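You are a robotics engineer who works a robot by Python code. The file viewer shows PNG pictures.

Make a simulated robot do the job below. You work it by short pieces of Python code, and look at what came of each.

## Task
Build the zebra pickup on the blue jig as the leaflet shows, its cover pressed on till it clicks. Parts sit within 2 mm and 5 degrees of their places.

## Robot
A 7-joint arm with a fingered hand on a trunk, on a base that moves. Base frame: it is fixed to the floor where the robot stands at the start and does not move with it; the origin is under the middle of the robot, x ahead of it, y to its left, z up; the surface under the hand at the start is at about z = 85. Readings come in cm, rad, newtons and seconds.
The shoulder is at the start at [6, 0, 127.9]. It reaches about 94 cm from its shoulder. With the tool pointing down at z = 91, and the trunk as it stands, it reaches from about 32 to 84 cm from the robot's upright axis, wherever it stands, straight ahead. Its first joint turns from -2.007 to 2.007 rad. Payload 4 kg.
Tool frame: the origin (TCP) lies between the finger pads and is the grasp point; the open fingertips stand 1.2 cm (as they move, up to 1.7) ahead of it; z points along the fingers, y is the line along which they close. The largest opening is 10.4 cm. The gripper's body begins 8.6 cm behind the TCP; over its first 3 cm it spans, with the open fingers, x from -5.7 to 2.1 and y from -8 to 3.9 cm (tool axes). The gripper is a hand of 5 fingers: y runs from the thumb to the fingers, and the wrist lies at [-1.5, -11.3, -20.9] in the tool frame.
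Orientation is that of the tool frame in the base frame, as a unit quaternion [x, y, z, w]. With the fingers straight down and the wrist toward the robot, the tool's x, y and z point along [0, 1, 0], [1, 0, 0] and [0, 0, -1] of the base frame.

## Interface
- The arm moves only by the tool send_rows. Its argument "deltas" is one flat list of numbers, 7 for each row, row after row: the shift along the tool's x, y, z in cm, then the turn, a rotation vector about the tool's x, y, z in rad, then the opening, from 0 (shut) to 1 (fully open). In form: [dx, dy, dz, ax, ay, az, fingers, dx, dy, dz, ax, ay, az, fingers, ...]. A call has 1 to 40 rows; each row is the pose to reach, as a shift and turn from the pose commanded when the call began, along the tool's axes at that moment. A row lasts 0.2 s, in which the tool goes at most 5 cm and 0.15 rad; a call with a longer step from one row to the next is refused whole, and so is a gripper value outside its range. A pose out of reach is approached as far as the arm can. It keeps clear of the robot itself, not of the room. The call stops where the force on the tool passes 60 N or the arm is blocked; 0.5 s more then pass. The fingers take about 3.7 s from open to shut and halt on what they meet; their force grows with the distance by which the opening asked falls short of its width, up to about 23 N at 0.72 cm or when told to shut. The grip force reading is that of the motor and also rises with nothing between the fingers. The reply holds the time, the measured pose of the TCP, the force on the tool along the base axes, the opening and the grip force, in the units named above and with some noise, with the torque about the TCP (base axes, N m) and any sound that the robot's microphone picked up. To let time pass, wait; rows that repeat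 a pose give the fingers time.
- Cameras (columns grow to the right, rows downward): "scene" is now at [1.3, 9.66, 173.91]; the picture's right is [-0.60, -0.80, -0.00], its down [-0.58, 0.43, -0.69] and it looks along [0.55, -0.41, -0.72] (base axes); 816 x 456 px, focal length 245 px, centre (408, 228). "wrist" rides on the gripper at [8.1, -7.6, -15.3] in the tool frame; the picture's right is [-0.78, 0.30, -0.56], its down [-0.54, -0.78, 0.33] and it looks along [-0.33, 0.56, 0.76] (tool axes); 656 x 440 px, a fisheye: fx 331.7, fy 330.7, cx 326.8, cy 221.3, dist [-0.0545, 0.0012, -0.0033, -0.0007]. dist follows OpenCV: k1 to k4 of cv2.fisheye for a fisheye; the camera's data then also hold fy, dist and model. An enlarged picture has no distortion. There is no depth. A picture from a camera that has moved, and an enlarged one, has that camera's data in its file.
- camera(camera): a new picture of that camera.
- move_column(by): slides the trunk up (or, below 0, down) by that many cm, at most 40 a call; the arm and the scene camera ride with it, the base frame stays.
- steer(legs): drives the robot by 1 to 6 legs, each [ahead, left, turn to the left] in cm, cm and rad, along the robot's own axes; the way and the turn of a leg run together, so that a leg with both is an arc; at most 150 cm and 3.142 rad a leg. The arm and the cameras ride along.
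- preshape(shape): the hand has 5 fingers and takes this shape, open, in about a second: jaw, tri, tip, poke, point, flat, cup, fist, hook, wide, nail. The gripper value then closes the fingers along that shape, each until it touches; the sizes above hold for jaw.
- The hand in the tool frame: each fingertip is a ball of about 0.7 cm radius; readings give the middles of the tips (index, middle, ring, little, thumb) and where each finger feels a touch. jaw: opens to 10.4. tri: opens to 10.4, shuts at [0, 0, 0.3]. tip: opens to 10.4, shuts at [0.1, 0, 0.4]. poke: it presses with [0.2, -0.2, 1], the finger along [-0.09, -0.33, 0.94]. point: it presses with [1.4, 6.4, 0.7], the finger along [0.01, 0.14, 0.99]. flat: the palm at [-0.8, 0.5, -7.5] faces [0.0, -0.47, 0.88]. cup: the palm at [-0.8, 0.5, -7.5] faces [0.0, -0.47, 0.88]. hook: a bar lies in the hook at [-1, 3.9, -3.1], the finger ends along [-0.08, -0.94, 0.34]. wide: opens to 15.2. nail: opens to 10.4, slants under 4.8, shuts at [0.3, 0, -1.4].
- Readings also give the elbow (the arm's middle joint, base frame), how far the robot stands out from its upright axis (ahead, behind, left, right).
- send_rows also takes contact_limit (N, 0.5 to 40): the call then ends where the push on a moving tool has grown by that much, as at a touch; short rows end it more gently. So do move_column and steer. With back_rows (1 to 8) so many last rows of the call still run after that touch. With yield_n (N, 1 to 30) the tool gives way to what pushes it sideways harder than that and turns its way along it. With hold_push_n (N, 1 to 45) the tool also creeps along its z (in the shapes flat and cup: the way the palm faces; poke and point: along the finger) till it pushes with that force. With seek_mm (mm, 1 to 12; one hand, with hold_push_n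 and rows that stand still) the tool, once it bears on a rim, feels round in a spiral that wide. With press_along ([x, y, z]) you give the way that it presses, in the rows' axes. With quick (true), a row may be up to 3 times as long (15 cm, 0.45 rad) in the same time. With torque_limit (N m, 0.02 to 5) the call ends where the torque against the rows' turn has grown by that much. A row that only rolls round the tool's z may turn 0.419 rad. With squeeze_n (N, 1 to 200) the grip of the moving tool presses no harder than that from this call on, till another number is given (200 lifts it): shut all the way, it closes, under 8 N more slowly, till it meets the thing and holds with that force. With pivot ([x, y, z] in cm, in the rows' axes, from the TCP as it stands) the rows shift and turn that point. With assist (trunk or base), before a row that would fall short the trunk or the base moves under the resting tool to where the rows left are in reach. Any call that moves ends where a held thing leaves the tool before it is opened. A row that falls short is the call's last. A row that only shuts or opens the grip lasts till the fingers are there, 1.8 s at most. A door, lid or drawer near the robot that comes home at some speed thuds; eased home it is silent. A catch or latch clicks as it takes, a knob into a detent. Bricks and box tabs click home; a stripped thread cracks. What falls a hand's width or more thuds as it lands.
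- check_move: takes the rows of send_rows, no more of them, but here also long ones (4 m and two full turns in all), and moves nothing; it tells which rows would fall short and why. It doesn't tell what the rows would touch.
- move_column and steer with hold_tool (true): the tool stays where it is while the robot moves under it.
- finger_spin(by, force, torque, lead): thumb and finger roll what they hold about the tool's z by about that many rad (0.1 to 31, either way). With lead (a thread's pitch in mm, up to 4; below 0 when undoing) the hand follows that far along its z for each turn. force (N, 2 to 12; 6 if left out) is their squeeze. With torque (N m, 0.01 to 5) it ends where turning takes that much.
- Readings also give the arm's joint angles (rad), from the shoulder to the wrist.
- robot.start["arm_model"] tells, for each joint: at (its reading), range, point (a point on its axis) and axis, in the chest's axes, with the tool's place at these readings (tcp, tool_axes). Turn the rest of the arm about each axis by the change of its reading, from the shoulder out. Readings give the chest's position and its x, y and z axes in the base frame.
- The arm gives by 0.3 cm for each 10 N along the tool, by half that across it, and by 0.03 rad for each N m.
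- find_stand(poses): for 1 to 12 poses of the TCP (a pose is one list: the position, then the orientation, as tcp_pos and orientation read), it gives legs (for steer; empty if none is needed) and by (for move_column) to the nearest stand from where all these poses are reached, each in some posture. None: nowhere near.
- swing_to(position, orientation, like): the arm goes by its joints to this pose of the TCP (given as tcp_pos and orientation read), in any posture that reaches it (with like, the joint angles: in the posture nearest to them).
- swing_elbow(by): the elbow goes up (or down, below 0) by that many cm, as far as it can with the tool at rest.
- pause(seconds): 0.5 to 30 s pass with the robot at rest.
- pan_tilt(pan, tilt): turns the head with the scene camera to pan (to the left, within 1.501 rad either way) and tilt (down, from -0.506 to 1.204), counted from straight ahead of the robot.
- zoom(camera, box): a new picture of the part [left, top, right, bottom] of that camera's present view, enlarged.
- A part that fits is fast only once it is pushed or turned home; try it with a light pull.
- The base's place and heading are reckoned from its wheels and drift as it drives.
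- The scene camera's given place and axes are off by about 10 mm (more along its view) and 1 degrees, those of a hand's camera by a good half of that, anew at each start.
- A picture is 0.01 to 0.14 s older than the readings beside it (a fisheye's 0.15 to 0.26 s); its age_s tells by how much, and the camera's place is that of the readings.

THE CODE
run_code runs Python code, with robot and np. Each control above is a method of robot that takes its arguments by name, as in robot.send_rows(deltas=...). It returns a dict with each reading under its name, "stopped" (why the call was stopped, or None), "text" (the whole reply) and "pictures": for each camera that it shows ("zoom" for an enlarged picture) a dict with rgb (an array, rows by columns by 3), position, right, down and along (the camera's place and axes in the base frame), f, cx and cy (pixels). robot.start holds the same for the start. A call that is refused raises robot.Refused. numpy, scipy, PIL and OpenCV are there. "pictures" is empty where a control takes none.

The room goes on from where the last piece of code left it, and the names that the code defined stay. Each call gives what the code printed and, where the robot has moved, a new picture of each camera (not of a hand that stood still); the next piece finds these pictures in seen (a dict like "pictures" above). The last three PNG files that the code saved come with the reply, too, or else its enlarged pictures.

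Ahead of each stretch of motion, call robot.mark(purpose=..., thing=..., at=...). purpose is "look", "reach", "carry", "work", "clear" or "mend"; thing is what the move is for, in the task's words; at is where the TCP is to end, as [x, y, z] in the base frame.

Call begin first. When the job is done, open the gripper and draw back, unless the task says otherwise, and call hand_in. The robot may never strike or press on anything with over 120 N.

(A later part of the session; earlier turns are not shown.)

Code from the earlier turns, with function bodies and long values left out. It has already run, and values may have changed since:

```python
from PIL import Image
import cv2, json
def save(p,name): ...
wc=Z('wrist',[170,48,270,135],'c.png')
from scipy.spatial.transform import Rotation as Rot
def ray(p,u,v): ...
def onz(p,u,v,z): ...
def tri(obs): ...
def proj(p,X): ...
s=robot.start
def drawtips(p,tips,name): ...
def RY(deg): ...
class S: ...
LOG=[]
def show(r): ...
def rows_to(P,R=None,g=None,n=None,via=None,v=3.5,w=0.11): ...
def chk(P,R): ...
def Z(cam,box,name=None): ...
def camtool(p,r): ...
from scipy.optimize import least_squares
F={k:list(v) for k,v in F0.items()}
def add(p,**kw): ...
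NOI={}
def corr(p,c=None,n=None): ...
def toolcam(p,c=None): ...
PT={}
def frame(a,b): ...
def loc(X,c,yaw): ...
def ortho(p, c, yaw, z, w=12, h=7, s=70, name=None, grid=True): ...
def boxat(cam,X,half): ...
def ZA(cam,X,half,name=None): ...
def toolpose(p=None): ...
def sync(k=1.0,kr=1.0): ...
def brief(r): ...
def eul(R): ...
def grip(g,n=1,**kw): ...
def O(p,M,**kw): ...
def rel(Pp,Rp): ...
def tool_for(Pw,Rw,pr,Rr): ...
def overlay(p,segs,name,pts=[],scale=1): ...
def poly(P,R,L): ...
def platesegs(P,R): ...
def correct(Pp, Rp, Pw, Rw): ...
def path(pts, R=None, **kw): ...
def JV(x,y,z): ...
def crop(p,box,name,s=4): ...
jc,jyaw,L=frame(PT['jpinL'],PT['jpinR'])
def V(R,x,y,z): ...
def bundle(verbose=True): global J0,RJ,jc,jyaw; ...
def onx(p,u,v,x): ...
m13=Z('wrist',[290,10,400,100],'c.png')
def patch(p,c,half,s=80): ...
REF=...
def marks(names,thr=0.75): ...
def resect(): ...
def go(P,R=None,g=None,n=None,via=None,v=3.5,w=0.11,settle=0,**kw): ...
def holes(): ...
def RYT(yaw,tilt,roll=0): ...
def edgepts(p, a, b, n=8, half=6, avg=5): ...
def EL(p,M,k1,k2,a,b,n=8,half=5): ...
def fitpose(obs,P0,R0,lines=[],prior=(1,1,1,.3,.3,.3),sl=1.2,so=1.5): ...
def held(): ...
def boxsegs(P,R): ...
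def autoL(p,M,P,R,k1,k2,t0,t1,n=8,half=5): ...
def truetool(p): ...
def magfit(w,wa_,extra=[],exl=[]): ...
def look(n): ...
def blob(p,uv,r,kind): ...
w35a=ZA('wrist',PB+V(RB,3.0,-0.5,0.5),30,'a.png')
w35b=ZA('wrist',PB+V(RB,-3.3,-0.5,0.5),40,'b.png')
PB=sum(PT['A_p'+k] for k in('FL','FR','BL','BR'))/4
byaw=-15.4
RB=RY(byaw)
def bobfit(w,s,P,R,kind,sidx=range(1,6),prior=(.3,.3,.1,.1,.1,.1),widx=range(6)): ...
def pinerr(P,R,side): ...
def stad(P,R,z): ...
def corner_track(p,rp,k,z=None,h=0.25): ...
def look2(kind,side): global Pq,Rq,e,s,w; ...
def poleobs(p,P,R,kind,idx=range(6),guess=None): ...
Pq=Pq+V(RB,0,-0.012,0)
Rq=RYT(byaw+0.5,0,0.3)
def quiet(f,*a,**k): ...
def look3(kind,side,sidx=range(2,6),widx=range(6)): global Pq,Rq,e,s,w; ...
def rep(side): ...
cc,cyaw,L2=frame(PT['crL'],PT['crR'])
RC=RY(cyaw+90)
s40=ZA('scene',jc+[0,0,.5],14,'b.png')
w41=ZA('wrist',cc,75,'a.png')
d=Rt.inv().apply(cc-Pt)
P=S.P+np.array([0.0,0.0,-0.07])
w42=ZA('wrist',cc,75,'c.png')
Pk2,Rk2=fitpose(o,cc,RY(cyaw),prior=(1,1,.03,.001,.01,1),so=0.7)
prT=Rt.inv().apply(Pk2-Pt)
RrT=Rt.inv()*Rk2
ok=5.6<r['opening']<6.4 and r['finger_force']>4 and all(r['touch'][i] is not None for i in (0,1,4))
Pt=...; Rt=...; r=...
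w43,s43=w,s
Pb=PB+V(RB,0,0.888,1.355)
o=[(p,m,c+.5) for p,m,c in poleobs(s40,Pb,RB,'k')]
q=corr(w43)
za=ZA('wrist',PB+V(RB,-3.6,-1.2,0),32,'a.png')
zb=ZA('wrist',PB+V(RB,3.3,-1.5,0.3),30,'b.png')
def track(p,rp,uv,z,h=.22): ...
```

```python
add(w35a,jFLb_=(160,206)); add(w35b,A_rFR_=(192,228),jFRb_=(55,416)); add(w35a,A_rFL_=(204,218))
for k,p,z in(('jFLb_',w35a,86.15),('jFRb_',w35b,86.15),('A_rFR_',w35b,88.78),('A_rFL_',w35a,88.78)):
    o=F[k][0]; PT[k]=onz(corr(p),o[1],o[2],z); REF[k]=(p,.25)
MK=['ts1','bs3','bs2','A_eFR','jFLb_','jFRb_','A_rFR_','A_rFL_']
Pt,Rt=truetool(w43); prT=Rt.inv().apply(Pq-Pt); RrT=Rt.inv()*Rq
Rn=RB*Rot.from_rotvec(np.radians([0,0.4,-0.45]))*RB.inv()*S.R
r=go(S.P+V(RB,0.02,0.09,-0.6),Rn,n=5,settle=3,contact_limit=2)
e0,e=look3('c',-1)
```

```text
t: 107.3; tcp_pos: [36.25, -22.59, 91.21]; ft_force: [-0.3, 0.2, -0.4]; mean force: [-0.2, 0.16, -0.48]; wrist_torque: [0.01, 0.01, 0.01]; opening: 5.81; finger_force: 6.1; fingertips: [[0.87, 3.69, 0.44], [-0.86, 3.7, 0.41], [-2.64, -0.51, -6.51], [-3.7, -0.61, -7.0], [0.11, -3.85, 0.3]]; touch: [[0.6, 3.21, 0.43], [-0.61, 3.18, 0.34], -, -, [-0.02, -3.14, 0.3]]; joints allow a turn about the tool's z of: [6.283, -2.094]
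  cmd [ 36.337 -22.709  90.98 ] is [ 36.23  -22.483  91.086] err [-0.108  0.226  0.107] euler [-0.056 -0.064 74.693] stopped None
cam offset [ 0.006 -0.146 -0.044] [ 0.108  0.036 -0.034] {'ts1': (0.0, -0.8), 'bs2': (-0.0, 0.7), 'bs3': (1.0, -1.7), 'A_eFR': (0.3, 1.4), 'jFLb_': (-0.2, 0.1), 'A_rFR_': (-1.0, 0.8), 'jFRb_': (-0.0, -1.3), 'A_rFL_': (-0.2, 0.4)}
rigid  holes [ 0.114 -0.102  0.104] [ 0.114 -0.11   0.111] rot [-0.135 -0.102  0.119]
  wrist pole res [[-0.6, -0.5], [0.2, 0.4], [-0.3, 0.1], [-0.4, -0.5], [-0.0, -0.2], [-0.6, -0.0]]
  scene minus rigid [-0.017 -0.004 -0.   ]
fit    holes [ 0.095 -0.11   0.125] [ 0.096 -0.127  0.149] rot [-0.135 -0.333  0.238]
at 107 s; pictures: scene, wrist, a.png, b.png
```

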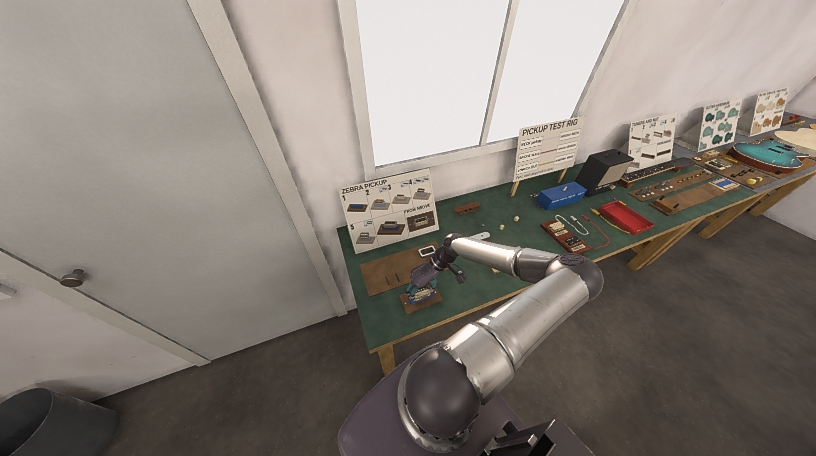

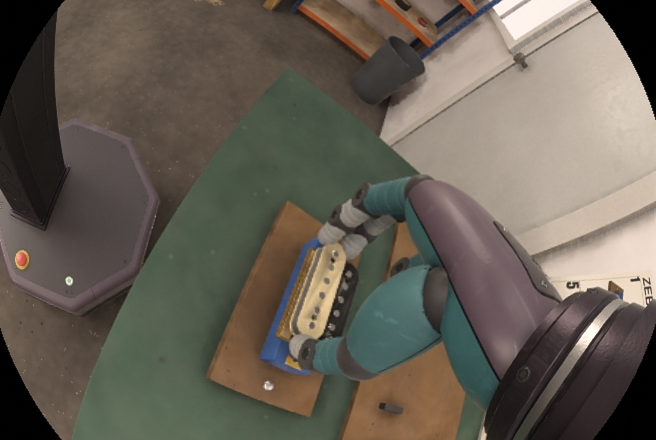

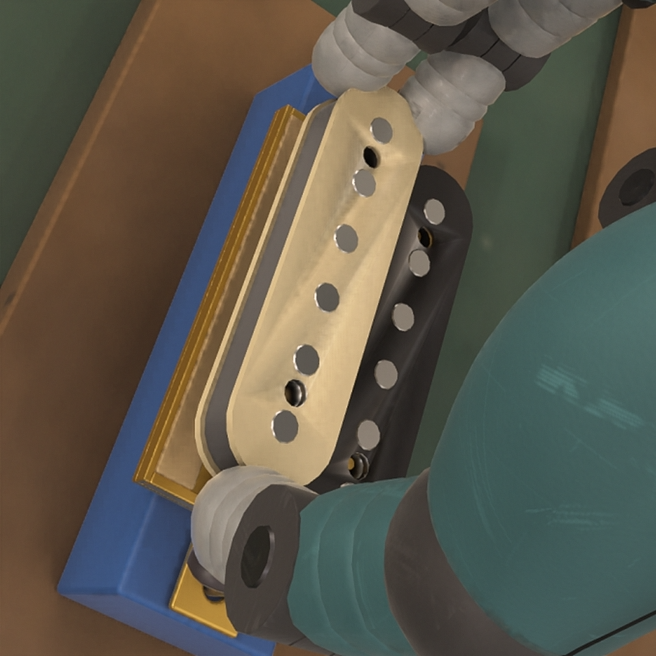

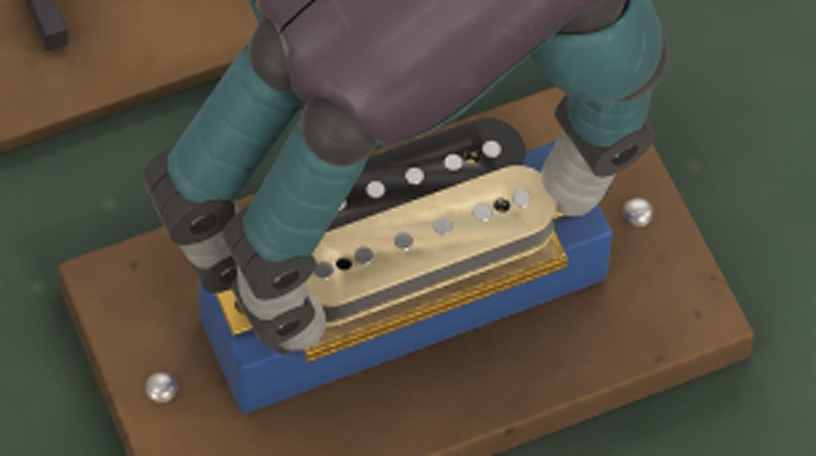

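```python
r=go(S.P+V(RB,-0.04,0.07,-0.04),n=2,settle=3,contact_limit=2)
e0,e=look3('c',-1)
```

```text
t: 108.5; tcp_pos: [36.35, -22.62, 91.13]; ft_force: [-0.4, 0.2, -1.4]; mean force: [0.07, 0.08, -0.24]; wrist_torque: [0.04, 0.02, -0.04]; opening: 5.81; finger_force: 6.4; fingertips: [[0.87, 3.69, 0.44], [-0.86, 3.7, 0.41], [-2.64, -0.51, -6.51], [-3.7, -0.61, -7.0], [0.11, -3.85, 0.3]]; touch: [[0.61, 3.29, 0.41], [-0.6, 3.21, 0.37], -, -, [0.01, -3.11, 0.21]]; joints allow a turn about the tool's z of: [6.283, -2.094]
  cmd [ 36.394 -22.766  90.94 ] is [ 36.347 -22.699  90.986] err [-0.048  0.067  0.047] euler [ 0.074  0.025 74.623] stopped None
cam offset [-0.059 -0.056 -0.021] [ 0.148 -0.006  0.044] {'ts1': (0.3, -0.2), 'bs2': (0.4, 0.1), 'bs3': (0.3, -0.1), 'A_eFR': (0.1, 1.2), 'jFLb_': (0.1, -0.5), 'A_rFR_': (-1.1, 0.6), 'jFRb_': (0.1, -1.3), 'A_rFL_': (-0.4, -0.0)}
rigid  holes [ 0.032 -0.022  0.036] [ 0.032 -0.03   0.046] rot [-0.036 -0.141  0.112]
  wrist pole res [[-0.5, -0.5], [0.5, 1.1], [-0.1, 0.1], [-0.3, -0.3], [0.2, 0.1], [-0.4, 0.4]]
  scene minus rigid [-0.016 -0.008  0.   ]
fit    holes [ 0.014 -0.031  0.055] [ 0.014 -0.054  0.086] rot [-0.035 -0.448  0.323]
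at 109 s; pictures: scene, wrist, a.png, b.png
```

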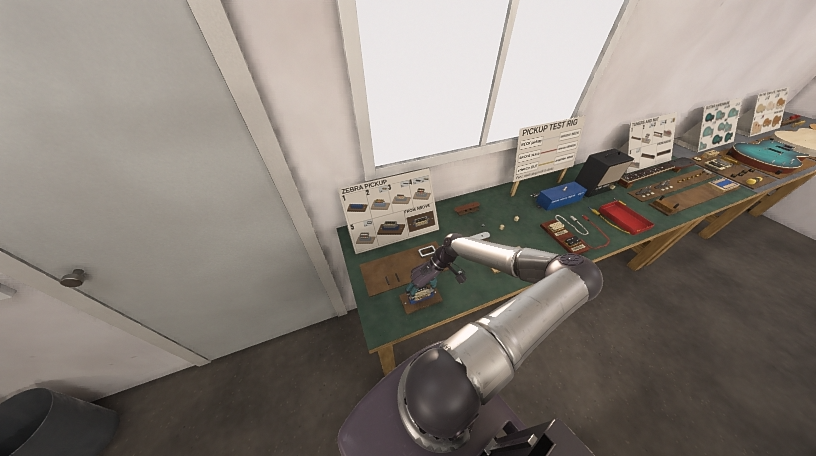

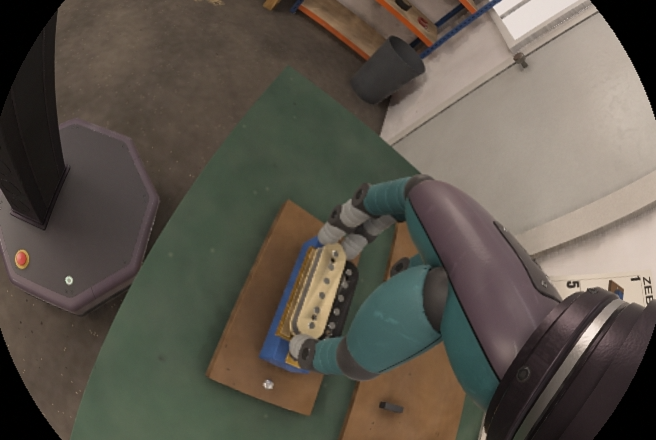

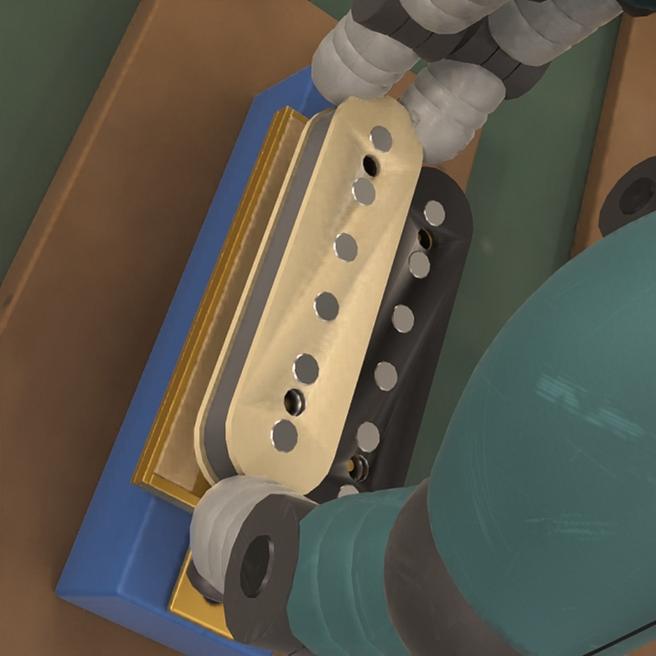

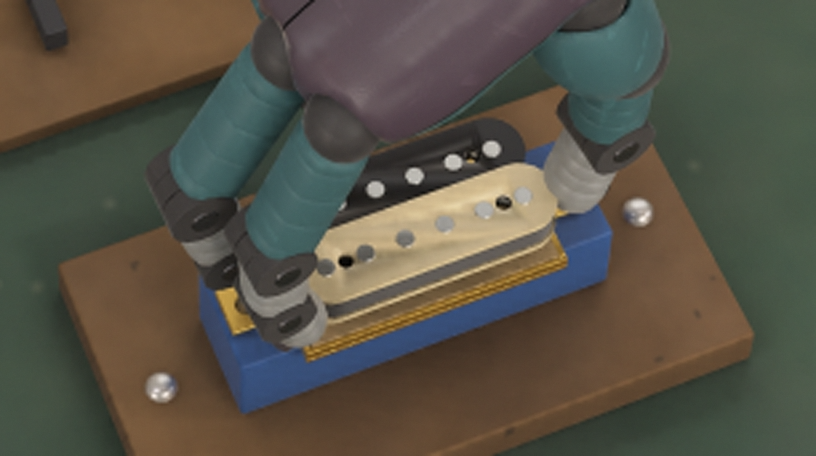

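```python
Pc=S.P.copy()
r=go(S.P+V(RB,0.0,0.015,-0.85),n=8,settle=1,contact_limit=2.5)
e0,e=look3('c',-1)
```

```text
t: 110.5; tcp_pos: [36.41, -22.65, 90.28]; ft_force: [0.2, 1.0, 0.3]; wrist_torque: [0.02, 0.0, 0.01]; opening: 5.81; finger_force: 6.5; fingertips: [[0.87, 3.69, 0.44], [-0.86, 3.7, 0.41], [-2.64, -0.51, -6.51], [-3.7, -0.61, -7.0], [0.11, -3.85, 0.3]]; touch: [[0.58, 3.34, 0.45], [-0.7, 3.24, 0.41], -, -, [0.06, -3.12, 0.31]]; joints allow a turn about the tool's z of: [6.283, -2.094]
  cmd [ 36.409 -22.77   90.09 ] is [ 36.339 -22.71   90.121] err [-0.07   0.06   0.031] euler [ 0.076  0.062 74.671] stopped None
cam offset [ 0.064 -0.034  0.075] [ 0.177 -0.014 -0.005] {'ts1': (0.2, -0.8), 'bs2': (-0.0, 0.7), 'bs3': (0.6, -1.7), 'A_eFR': (1.3, 0.2), 'jFLb_': (-0.4, 0.5), 'A_rFR_': (-1.1, 2.0), 'jFRb_': (-0.4, -1.0)}
rigid  holes [ 0.073  0.092 -0.729] [ 0.073  0.084 -0.719] rot [-0.034 -0.149  0.112]
  wrist pole res [[-0.5, -1.2], [0.5, 0.0], [-0.3, -1.1], [-0.3, -1.5], [0.1, -1.2], [-0.6, -0.9]]
  scene minus rigid [-0.033 -0.084  0.   ]
fit    holes [ 0.025  0.072 -0.683] [ 0.025  0.043 -0.649] rot [-0.033 -0.492  0.413]
at 111 s; pictures: scene, wrist, a.png, b.png
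```

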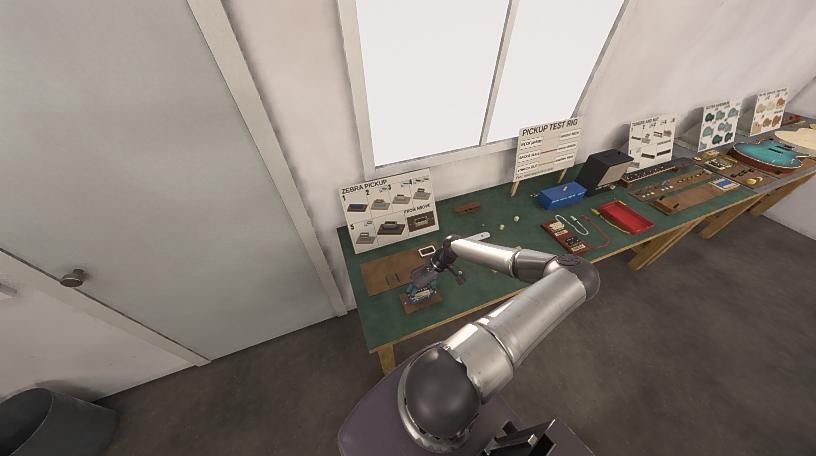

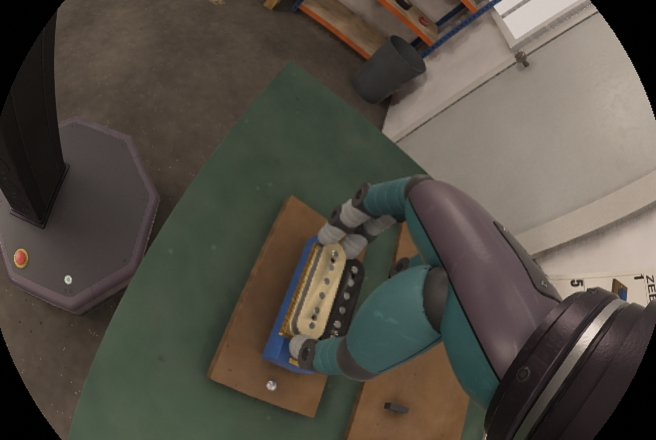

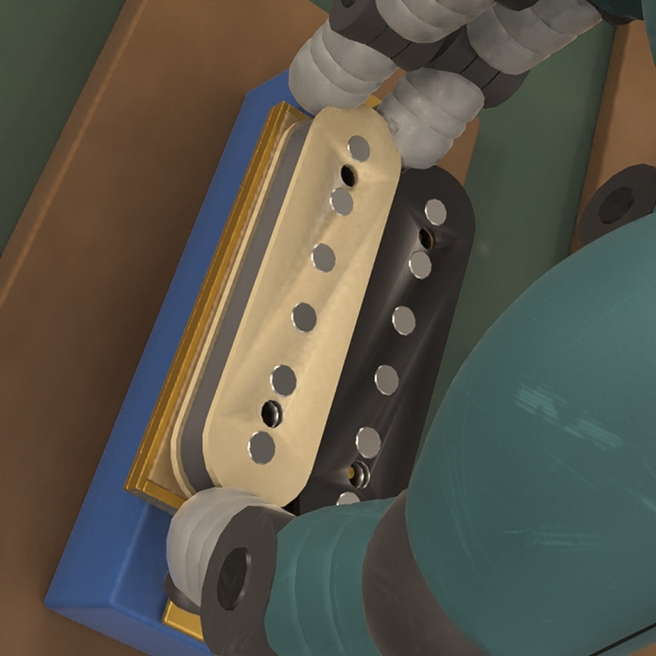

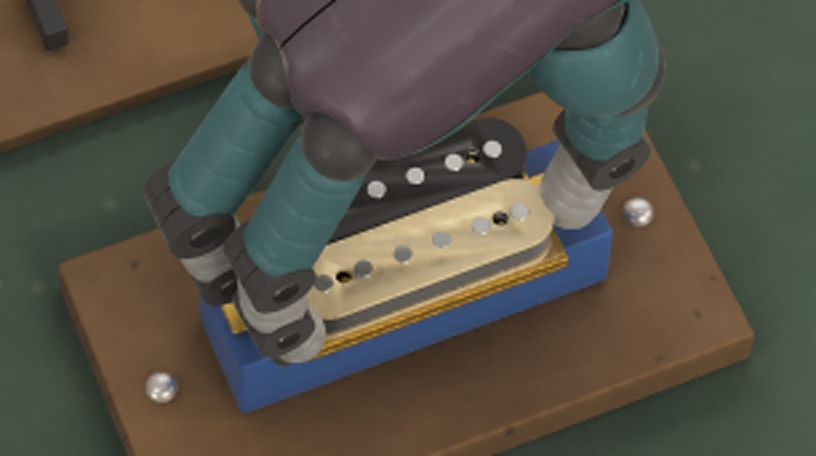

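```python
cv=sum(PT[k] for k in('cvBL','cvFL','cvFR','cvBR'))/4; vyaw=frame((PT['cvBL']+PT['cvFL'])/2,(PT['cvBR']+PT['cvFR'])/2)[1]; print(cv,vyaw)
RV=RY(vyaw+90); A=cv.copy(); A[2]=97.2
print(chk(A,RV).split('\n')[0])
robot.mark(purpose='clear',thing='cream bobbin',at=[float(S.P[0]),float(S.P[1]),93.0])
r=grip(0.62,n=1)
robot.mark(purpose='reach',thing='cover',at=[float(cv[0]),float(cv[1]),87.0])
r=go(A,RV,g=0.8,via=[S.P+[0,0,7.5]],n=13,settle=0)
s45=ZA('scene',jc+[0,0,.5],14,'b.png'); print(S.last['joint angles'])
w45=ZA('wrist',cv,55,'a.png')
```

```text
[ 52.767 -39.18   87.117] -15.491305158414622
every row is in reach
t: 111.7; tcp_pos: [36.42, -22.68, 90.3]; ft_force: [0.1, 0.3, 0.3]; mean force: [-0.11, -0.08, 0.03]; wrist_torque: [0.01, -0.01, -0.02]; opening: 6.41; finger_force: 0.0; fingertips: [[0.82, 3.88, 0.4], [-0.9, 3.96, 0.38], [-2.48, -0.59, -6.18], [-3.71, -0.59, -6.85], [0.04, -4.04, 0.24]]; joints allow a turn about the tool's z of: [6.283, -2.094]
  is [ 36.343 -22.741  90.14 ] [ 0.064  0.082 74.643]
t: 114.8; tcp_pos: [52.92, -39.17, 97.55]; ft_force: [0.6, 0.1, 0.6]; wrist_torque: [0.0, -0.01, -0.01]; opening: 8.35; finger_force: 0.0; fingertips: [[0.89, 4.87, 0.34], [-0.8, 4.9, 0.41], [-2.51, -0.68, -5.55], [-3.58, -0.88, -6.21], [0.09, -5.04, 0.24]]; joints allow a turn about the tool's z of: [4.363, -0.175]
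  cmd [ 52.767 -39.18   97.2  ] is [ 52.799 -39.124  97.415] err [0.032 0.056 0.215] euler [-0.058  0.247 74.688] stopped None
[1.052, 1.634, 1.21, 0.454, -0.672, 1.6, -1.983]
at 115 s; pictures: scene, wrist, b.png, a.png
```

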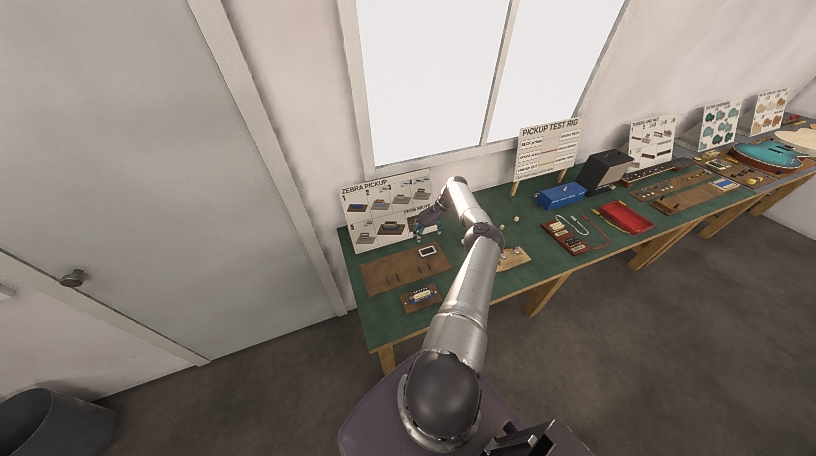

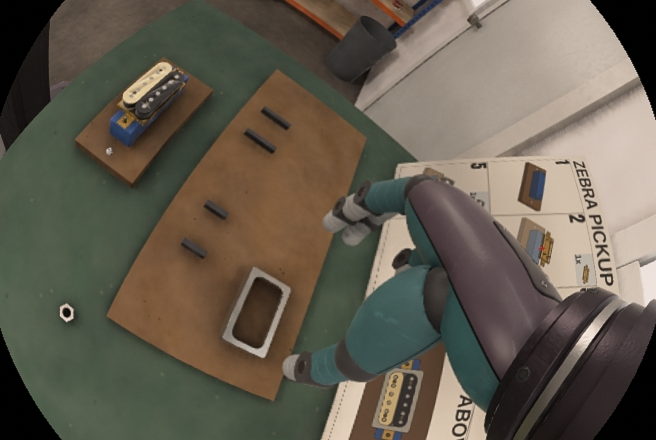

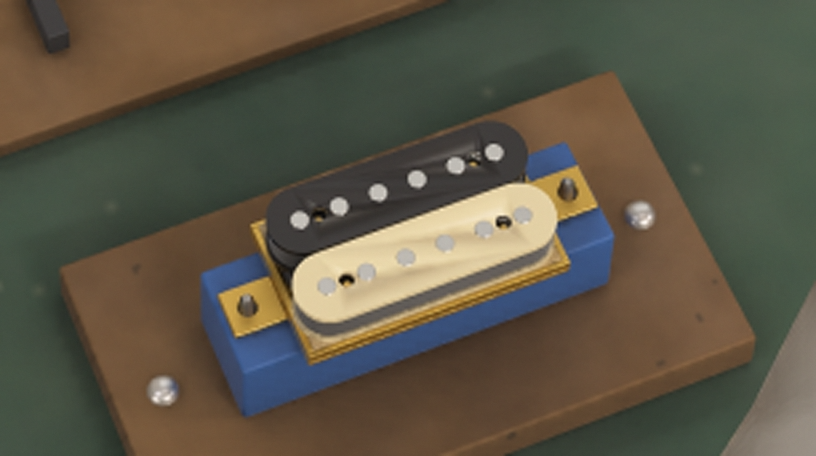

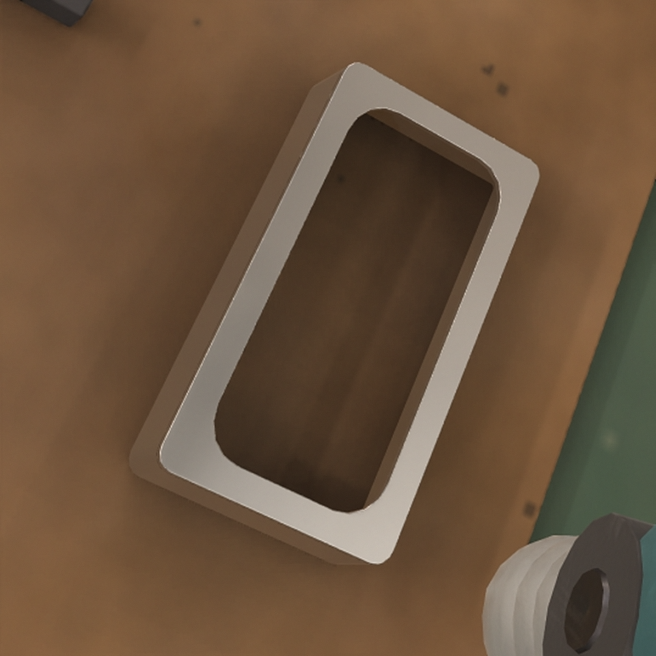

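```python
j45=Z('wrist',[105,55,195,150],'a.png')
marks(['spot1','spot2','spot4','bs1','bs4','screwR','bs2']); resect()
add(s45,screwL=(163,391),screwR=(641,216),jpinL=(248,298),jpinR=(569,182))
def resect_s():
    st=len(LOG); ob=[(k,o) for k in F if k in PT for o in F[k] if o[0]['stop']==st and o[0]['cam']=='scene']
    def res(n): return np.r_[np.concatenate([(proj(corr(p,n=n),PT[k])-(u,v))/1 for k,(p,u,v) in ob]),n[:3]/.1,n[3:]/.001]
    s_=least_squares(res,np.zeros(6),x_scale=[.1]*3+[.001]*3); NOI[('scene',st)]=s_.x; print('scene off',s_.x[:3],np.degrees(s_.x[3:]),np.round(s_.fun[:-6],1))
resect_s()
for kind,side in(('k',1),('c',-1)):
    P=PB+V(RB,0,side*0.9,1.38)
    o=[(p,m*[1,0,1],c+.5) for p,m,c in poleobs(j45,P,RB,kind)+poleobs(s45,P,RB,kind)]
    P,R=fitpose(o,P,RB,prior=(1,1,1,.001,.1,.1),so=.7); print(kind,loc(P,PB,byaw))
r=robot.move_column(by=-8); brief(r); S.P=S.P+[0,0,-8]; print(toolpose()[0]-S.P,eul(toolpose()[1]))
w46=ZA('wrist',cv,80,'b.png'); s46=ZA('scene',cv,16,'c.png')
```

```text
spot1 0.81 [ 0.042 -0.259] | spot2 0.99 [ 0.138 -0.149] | spot4 0.88 [ 0.173 -0.188] | bs1 0.96 [ 0.141 -0.274] | bs4 0.91 [ 0.192 -0.244] | screwR 0.85 [ 0.196 -0.297] | bs2 0.98 [ 0.204 -0.241] | 
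cam offset [-0.179  0.104  0.083] [ 0.116  0.07  -0.166] {'screwR': (2.2, -3.2), 'spot1': (0.9, -0.2), 'spot2': (0.4, 0.3), 'spot4': (-0.8, 0.4), 'bs1': (-0.4, 0.8), 'bs2': (-0.0, 1.3), 'bs4': (-1.9, -0.7)}
scene off [-0.009  0.007  0.028] [ 0.004 -0.011 -0.007] [-0.3  0.3  0.1  0.2 -0.7 -0.3  0.8 -0.1]
pose [ 38.111 -23.081  89.973] euler [ -0.002  -0.    -16.093] rel(x,y,z deg) [-0.    -0.002  0.693] sd [0.004 0.006 0.008] [0.057 0.24  0.146] 
 res [-0.6  0.  -0.7  0.2 -0.3  0.3 -0.5 -0.1 -0.  -0.1 -0.1  0.1 -0.4 -0.4 -0.5 -0.5 -0.6 -0.3 -0.3 -0.  -0.4 -0.1 -0.2 -0. ]
k [-0.055  0.952  1.451]
pose [ 36.402 -22.536  89.976] euler [  0.023   0.    -15.675] rel(x,y,z deg) [-0.     0.023  0.275] sd [0.004 0.006 0.007] [0.057 0.233 0.144] 
 res [-0.6  0.  -0.9  0.2 -0.2  0.3 -0.2 -0.  -0.1 -0.2 -0.2  0.1 -0.5 -0.5 -0.4 -0.4 -0.2 -0.2 -0.5  0.  -0.4  0.  -0.3 -0.2]
c [ 0.017 -0.841  1.454]
t: 116.5; tcp_pos: [52.92, -39.24, 89.57]; ft_force: [-0.2, -0.1, 0.7]; wrist_torque: [-0.01, 0.04, 0.01]; opening: 8.35; finger_force: 0.0; fingertips: [[0.89, 4.87, 0.34], [-0.8, 4.9, 0.41], [-2.51, -0.68, -5.55], [-3.58, -0.88, -6.21], [0.09, -5.04, 0.24]]
[-0.006  0.067  0.227] [-0.04   0.368 74.634]
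at 116 s; pictures: scene, wrist, a.png, b.png, c.png
```

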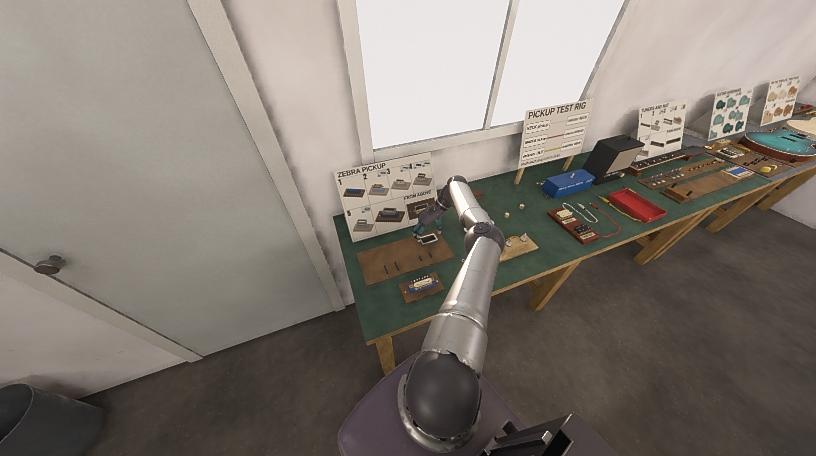

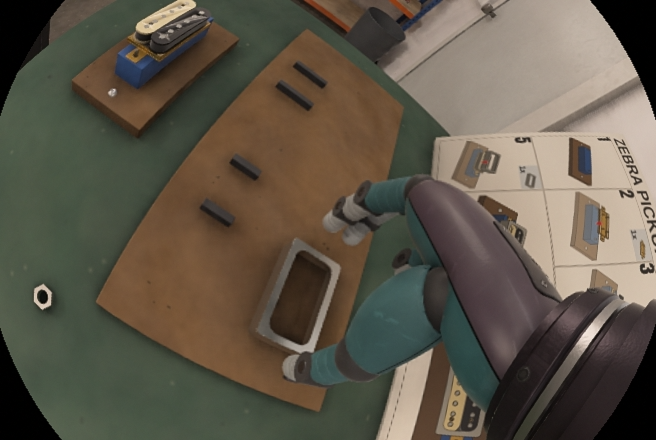

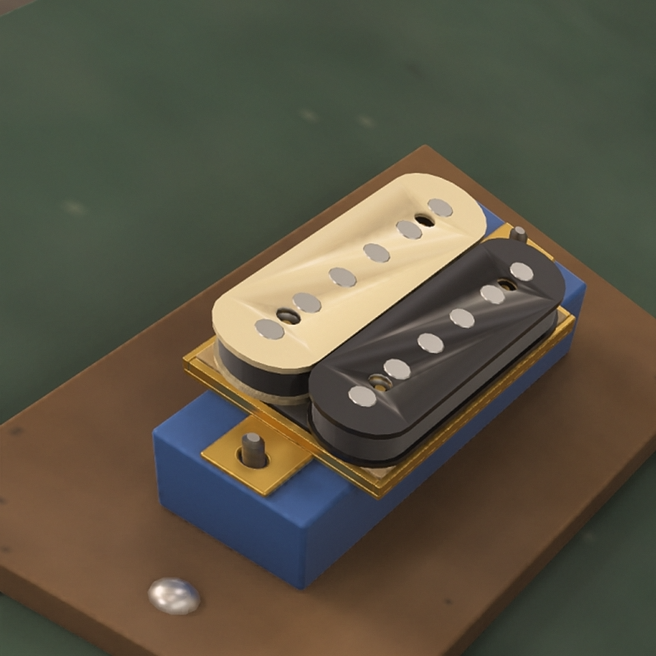

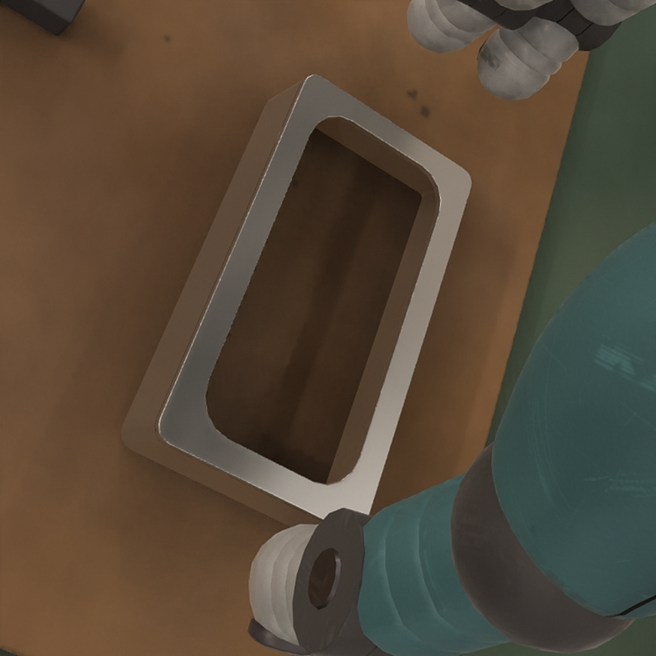

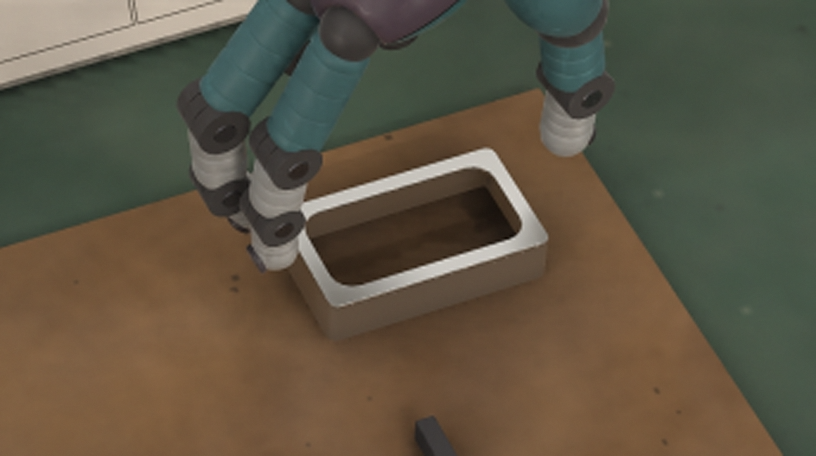

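```python
q=corr(j45)
for k,uv in dict(jpinR=(252,437),jpinL=(519,229),A_eFR=(200,455),A_eBR=(266,492)).items(): print(k,loc(onz(q,*uv,PT[k][2]),PT[k],byaw))
j46=Z('wrist',[120,12,185,72],'a.png')
quiet(marks,['spot1','spot2','spot4','bs4','bs2']); resect()
ims=[ortho(p,cv,vyaw,cv[2],w=9,h=6,s=90) for p in (w46,w45,m13,wc)]
Image.fromarray(np.vstack([np.hstack(ims[:2]),np.hstack(ims[2:])])).save('b.png')
```

```text
jpinR [ 0.017  0.004 -0.   ]
jpinL [ 0.05  -0.016 -0.   ]
A_eFR [-0.003  0.028 -0.   ]
A_eBR [ 0.086 -0.044 -0.   ]
cam offset [ 0.01  -0.063  0.167] [ 0.    -0.092 -0.112] {'spot1': (0.1, 0.5), 'spot2': (0.4, 0.2), 'spot4': (0.3, 0.4), 'bs2': (0.8, 0.7), 'bs4': (-1.2, -1.6)}
at 116 s; pictures: a.png, b.png
```

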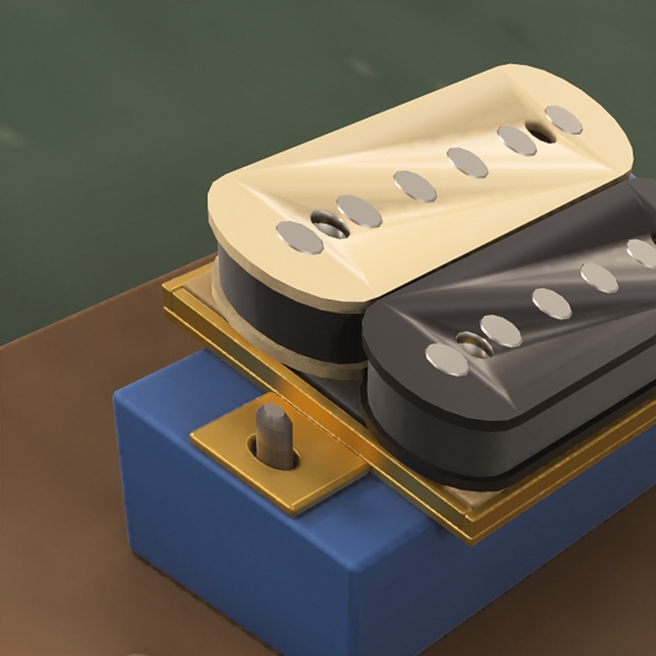

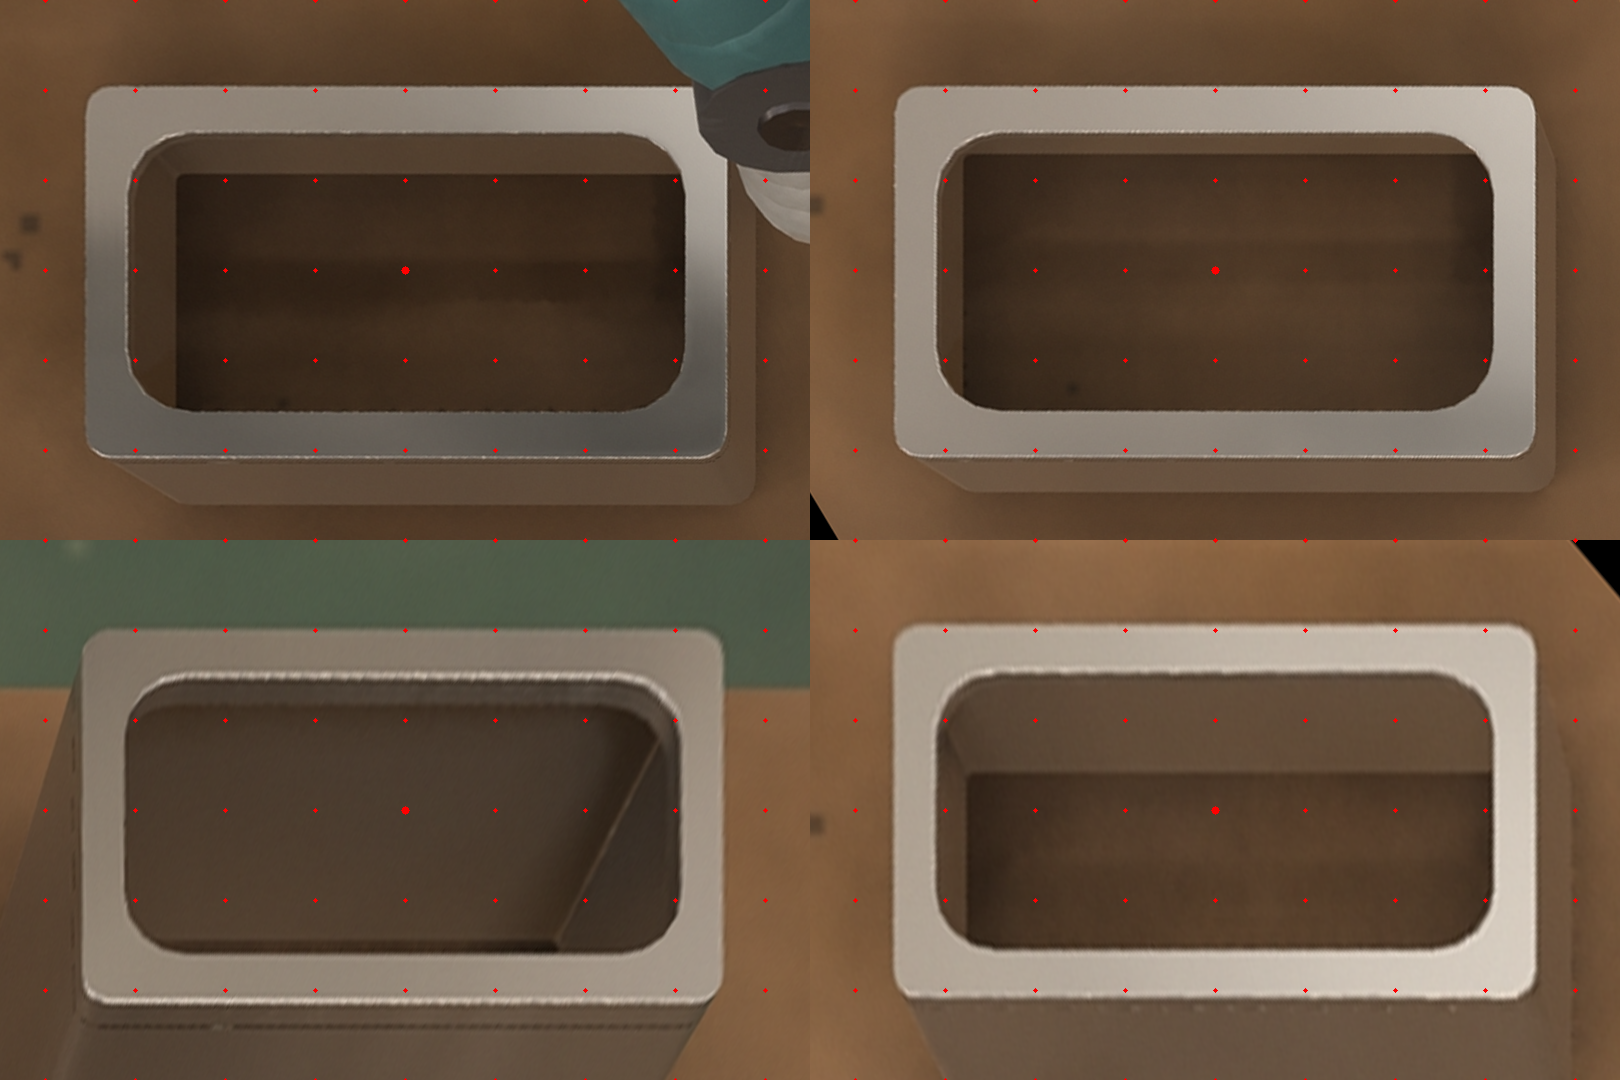

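```python
a_,b_,ai,bi,hc=3.555,2.06,3.1,1.55,1.595
VM={'tBL':(a_,b_,0),'tFL':(a_,-b_,0),'tBR':(-a_,b_,0),'tFR':(-a_,-b_,0),'iBL':(ai,bi,0),'iFL':(ai,-bi,0),'iBR':(-ai,bi,0),'iFR':(-ai,-bi,0),'bBL':(a_,b_,hc),'bFL':(a_,-b_,hc),'bBR':(-a_,b_,hc),'bFR':(-a_,-b_,hc)}
cv2=cv+V(RY(vyaw),0,-0.018,0)
q=corr(w46); print('inner corner',loc(onz(q,421,196,PT['spot2'][2]),cv2,vyaw),loc(onz(corr(w45),493,186,PT['spot2'][2]),cv2,vyaw))
Pt,Rt=truetool(w46); print(Rt.inv().apply(cv2-Pt)); Pt,Rt=toolpose(); print(Rt.inv().apply(cv2-Pt))
G=S.P+V(RV,0,0.08,-2.35); print(chk(G,RV).split('\n')[0])
r=go(G,g=0.77,n=6,settle=2,contact_limit=3)
quiet(marks,['spot1','spot2','spot4','bs4','bs2']); resect()
w47=ZA('wrist',cv,85,'a.png'); Pt,Rt=truetool(w47); print(Rt.inv().apply(cv2-Pt),eul(Rt))
```

```text
inner corner [ 3.379  1.904 -1.593] [ 3.397  1.907 -1.593]
[0.066 0.021 2.494]
[-0.004 -0.048  2.31 ]
every row is in reach
t: 118.2; tcp_pos: [52.88, -39.01, 87.12]; ft_force: [-0.3, 0.6, 0.4]; mean force: [-0.12, -0.28, 0.1]; wrist_torque: [0.01, 0.0, -0.02]; opening: 8.19; finger_force: 0.1; fingertips: [[0.87, 4.78, 0.4], [-0.91, 4.75, 0.41], [-2.51, -0.68, -5.55], [-3.58, -0.88, -6.21], [-0.09, -4.89, 0.32]]; joints allow a turn about the tool's z of: [4.363, -0.175]
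  cmd [ 52.788 -39.103  86.85 ] is [ 52.661 -39.031  87.061] err [-0.127  0.072  0.211] euler [-0.021  0.389 74.557] stopped None
Traceback (most recent call last):
  File "code101", line 8, in <module>
    quiet(marks,['spot1','spot2','spot4','bs4','bs2']); resect()
    ~~~~~^^^^^^^^^^^^^^^^^^^^^^^^^^^^^^^^^^^^^^^^^^^^^
  File "code86", line 5, in quiet
    with contextlib.redirect_stdout(io.StringIO()): return f(*a,**k)
                                                           ~^^^^^^^^
  File "code47", line 12, in marks
    u=proj(corr(full),PT[k])
  File "code6", line 6, in proj
    return cv2.fisheye.distortPoints(np.array([[c[:2]/c[2]]]),K,np.array(p['dist'],float))[0,0]
           ^^^^^^^^^^^
AttributeError: 'numpy.ndarray' object has no attribute 'fisheye'
at 118 s; pictures: scene, wrist
```

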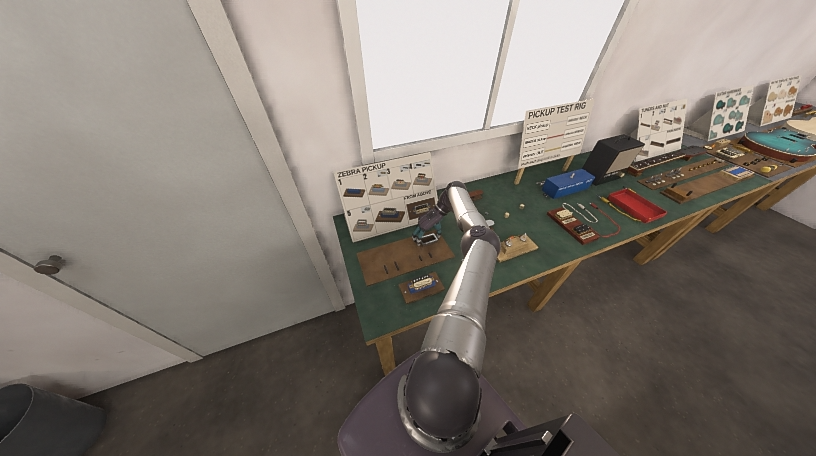

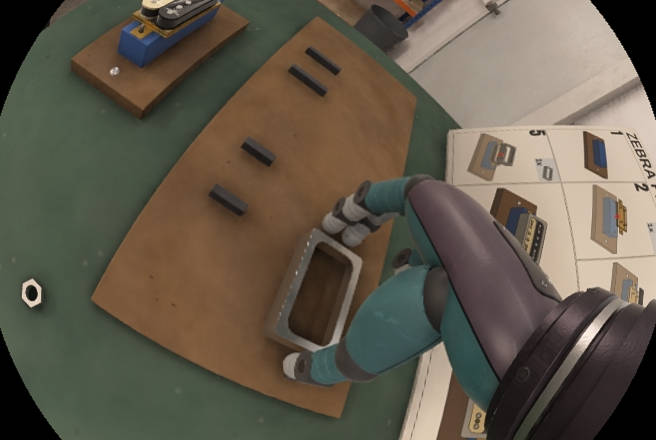

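```python
CV=cv2.copy(); import cv2
quiet(marks,['spot1','spot4','bs4','bs2']); resect()
w47=ZA('wrist',CV,85,'a.png'); Pt,Rt=truetool(w47); d=Rt.inv().apply(CV-Pt); print(d,eul(Rt))
```

```text
cam offset [ 0.12  -0.022  0.066] [ 0.03  -0.115 -0.069] {'spot1': (0.0, 0.3), 'spot4': (0.6, 0.9), 'bs2': (0.7, 0.8), 'bs4': (-0.9, -1.7)}
[ 0.035 -0.132  0.034] [-0.124  0.329 74.487]
at 118 s; pictures: a.png
```

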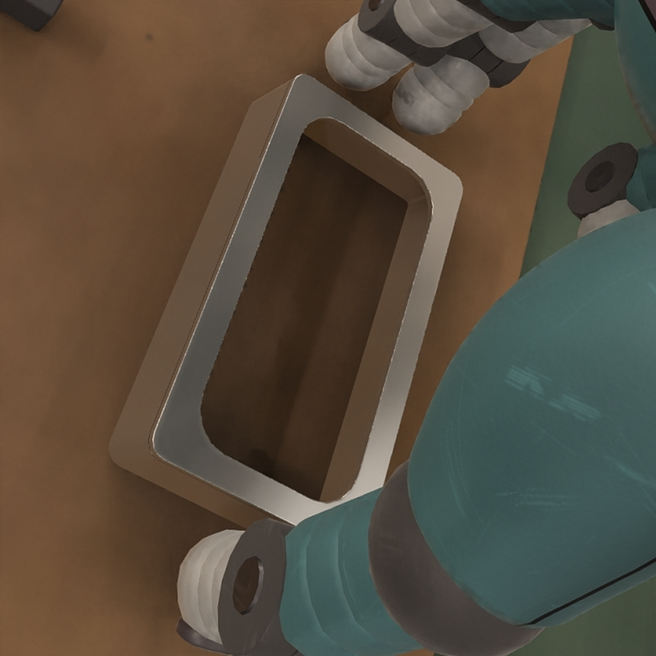

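```python
r=grip(0.0,n=3,squeeze_n=8)
def covfit(ps,P,R,prior=(.3,.3,.15,.05,.05,.05),it=2,verbose=True):
    for half in (6,3)[:it]:
        ln=[]
        for p,specs in ps:
            for k1,k2,t0,t1,n in specs: ln+=[(p,a,b,c+.5) for p,a,b,c in autoL(p,VM,P,R,k1,k2,t0,t1,n,half)]
        P1,R1=(fitpose if verbose and half==3 else lambda *a,**k: quiet(fitpose,*a,**k))([],P,R,lines=ln,prior=prior,sl=0.6); P,R=P1,R1
    return P,R
WS=[('tBL','tBR',.08,.55,4),('tFL','tFR',.08,.92,5),('tFR','tBR',.1,.45,3),('tFL','tBL',.1,.9,4),('iBL','iBR',.15,.75,4),('iFL','iFR',.15,.85,4),('iFL','iBL',.3,.7,3),('iFR','iBR',.3,.7,3)]
SS=[('tBL','tBR',.45,.9,3),('tFL','tFR',.15,.9,4),('iBL','iBR',.45,.85,3),('iFL','iFR',.15,.85,4),('iFR','iBR',.3,.7,2)]
quiet(marks,['spot1','spot4','bs4','bs2']); resect()
w48=ZA('wrist',CV,85,'a.png')
Pv,Rv=covfit([(w48,WS)],CV,RY(vyaw))
Pv,Rv=covfit([(w48,WS)],np.r_[Pv[:2],CV[2]],RY(vyaw),prior=(.3,.3,.01,.002,.002,.05),verbose=False)
Pt,Rt=truetool(w48); prT=Rt.inv().apply(Pv-Pt); RrT=Rt.inv()*Rv; print('in tool',prT)
ok=6.4<r['opening']<7.3 and r['finger_force']>5 and all(r['touch'][i] is not None for i in (0,1,4))
if ok:
    T=PB+V(RB,0.15,0.07,1.45+0.75+hc)
    Pt,Rt=tool_for(T,RYT(byaw,-4),prT,RrT); print(Pt,eul(Rt))
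    robot.mark(purpose='carry',thing='cover',at=[float(Pt[0]),float(Pt[1]),90.4])
    S.P=S.P+[-0.03,0.03,0.1]
    r=go(Pt,Rt,via=[S.P+[0,0,9],Pt+[1,-1,4]],n=16,settle=3)
    MK=['ts1','bs3','bs2','jFLb_','jFRb_','A_rFR_','A_rFL_']
    quiet(marks,MK); resect()
    w49=ZA('wrist',PB+[0,0,2],85,'a.png'); s49=ZA('scene',jc+[0,0,.5],15,'b.png')
```

```text
t: 120.0; tcp_pos: [52.89, -39.02, 87.11]; ft_force: [-0.1, -0.1, -0.9]; mean force: [-0.18, 0.24, 0.03]; wrist_torque: [0.01, 0.0, -0.01]; opening: 6.63; finger_force: 7.5; fingertips: [[0.84, 4.0, 0.5], [-0.85, 3.95, 0.41], [-2.49, -0.74, -6.34], [-3.73, -0.68, -6.92], [-0.03, -4.11, 0.24]]; touch: [[0.88, 3.5, 0.38], [-0.81, 3.51, 0.46], -, -, [0.02, -3.65, 0.37]]; joints allow a turn about the tool's z of: [4.363, -0.175]
  is [ 52.668 -39.032  87.055] [-0.043  0.382 74.546]
cam offset [ 0.327 -0.163 -0.357] [0.928 0.155 0.717] {'spot1': (-1.1, -12.3), 'spot4': (-0.9, 5.5), 'bs2': (0.8, -3.4), 'bs4': (1.0, 0.6)}
pose [ 52.688 -39.074  87.093] euler [  2.697   2.035 -13.763] rel(x,y,z deg) [ 0.629  1.23  -0.633] sd [0.025 0.012 0.041] [0.245 0.327 0.166] 
 res [ 0.7  0.3 -0.2 -0.7 -0.5 -0.1  0.4  1.   1.5  4.2 -0.5 -0.9  0.2  0.2 -0.5  0.4  0.8  0.6  0.  -0.6 -1.  -0.9 -0.2 -0.5  0.1 -0.2 -0.2 -0.   6.7 -1.4]
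in tool [ 0.139 -0.268 -0.358]
[ 37.523 -22.462  91.942] [-1.645  4.803 74.316]
t: 123.9; tcp_pos: [37.59, -22.33, 92.04]; ft_force: [-0.5, 0.0, -0.2]; mean force: [0.24, 0.31, -0.09]; wrist_torque: [0.0, -0.02, -0.01]; opening: 6.63; finger_force: 7.9; fingertips: [[0.84, 4.0, 0.5], [-0.85, 3.95, 0.41], [-2.5, -0.5, -6.46], [-3.75, -0.46, -7.14], [-0.03, -4.11, 0.24]]; touch: [[0.91, 3.42, 0.39], [-0.79, 3.47, 0.35], -, -, [0.0, -3.64, 0.29]]; joints allow a turn about the tool's z of: [6.283, -2.269]
  cmd [ 37.523 -22.462  91.942] is [ 37.393 -22.321  92.   ] err [-0.13   0.141  0.058] euler [-1.926  5.161 74.149] stopped None
cam offset [ 0.061 -0.002 -0.022] [-0.031 -0.105 -0.041] {'ts1': (1.1, 0.5), 'bs2': (-0.0, 0.9), 'bs3': (-0.1, 0.8), 'jFLb_': (-0.1, 0.1), 'A_rFR_': (-0.1, -0.1), 'jFRb_': (0.0, -2.2), 'A_rFL_': (-0.5, -0.5)}
at 124 s; pictures: scene, wrist, a.png, b.png
```

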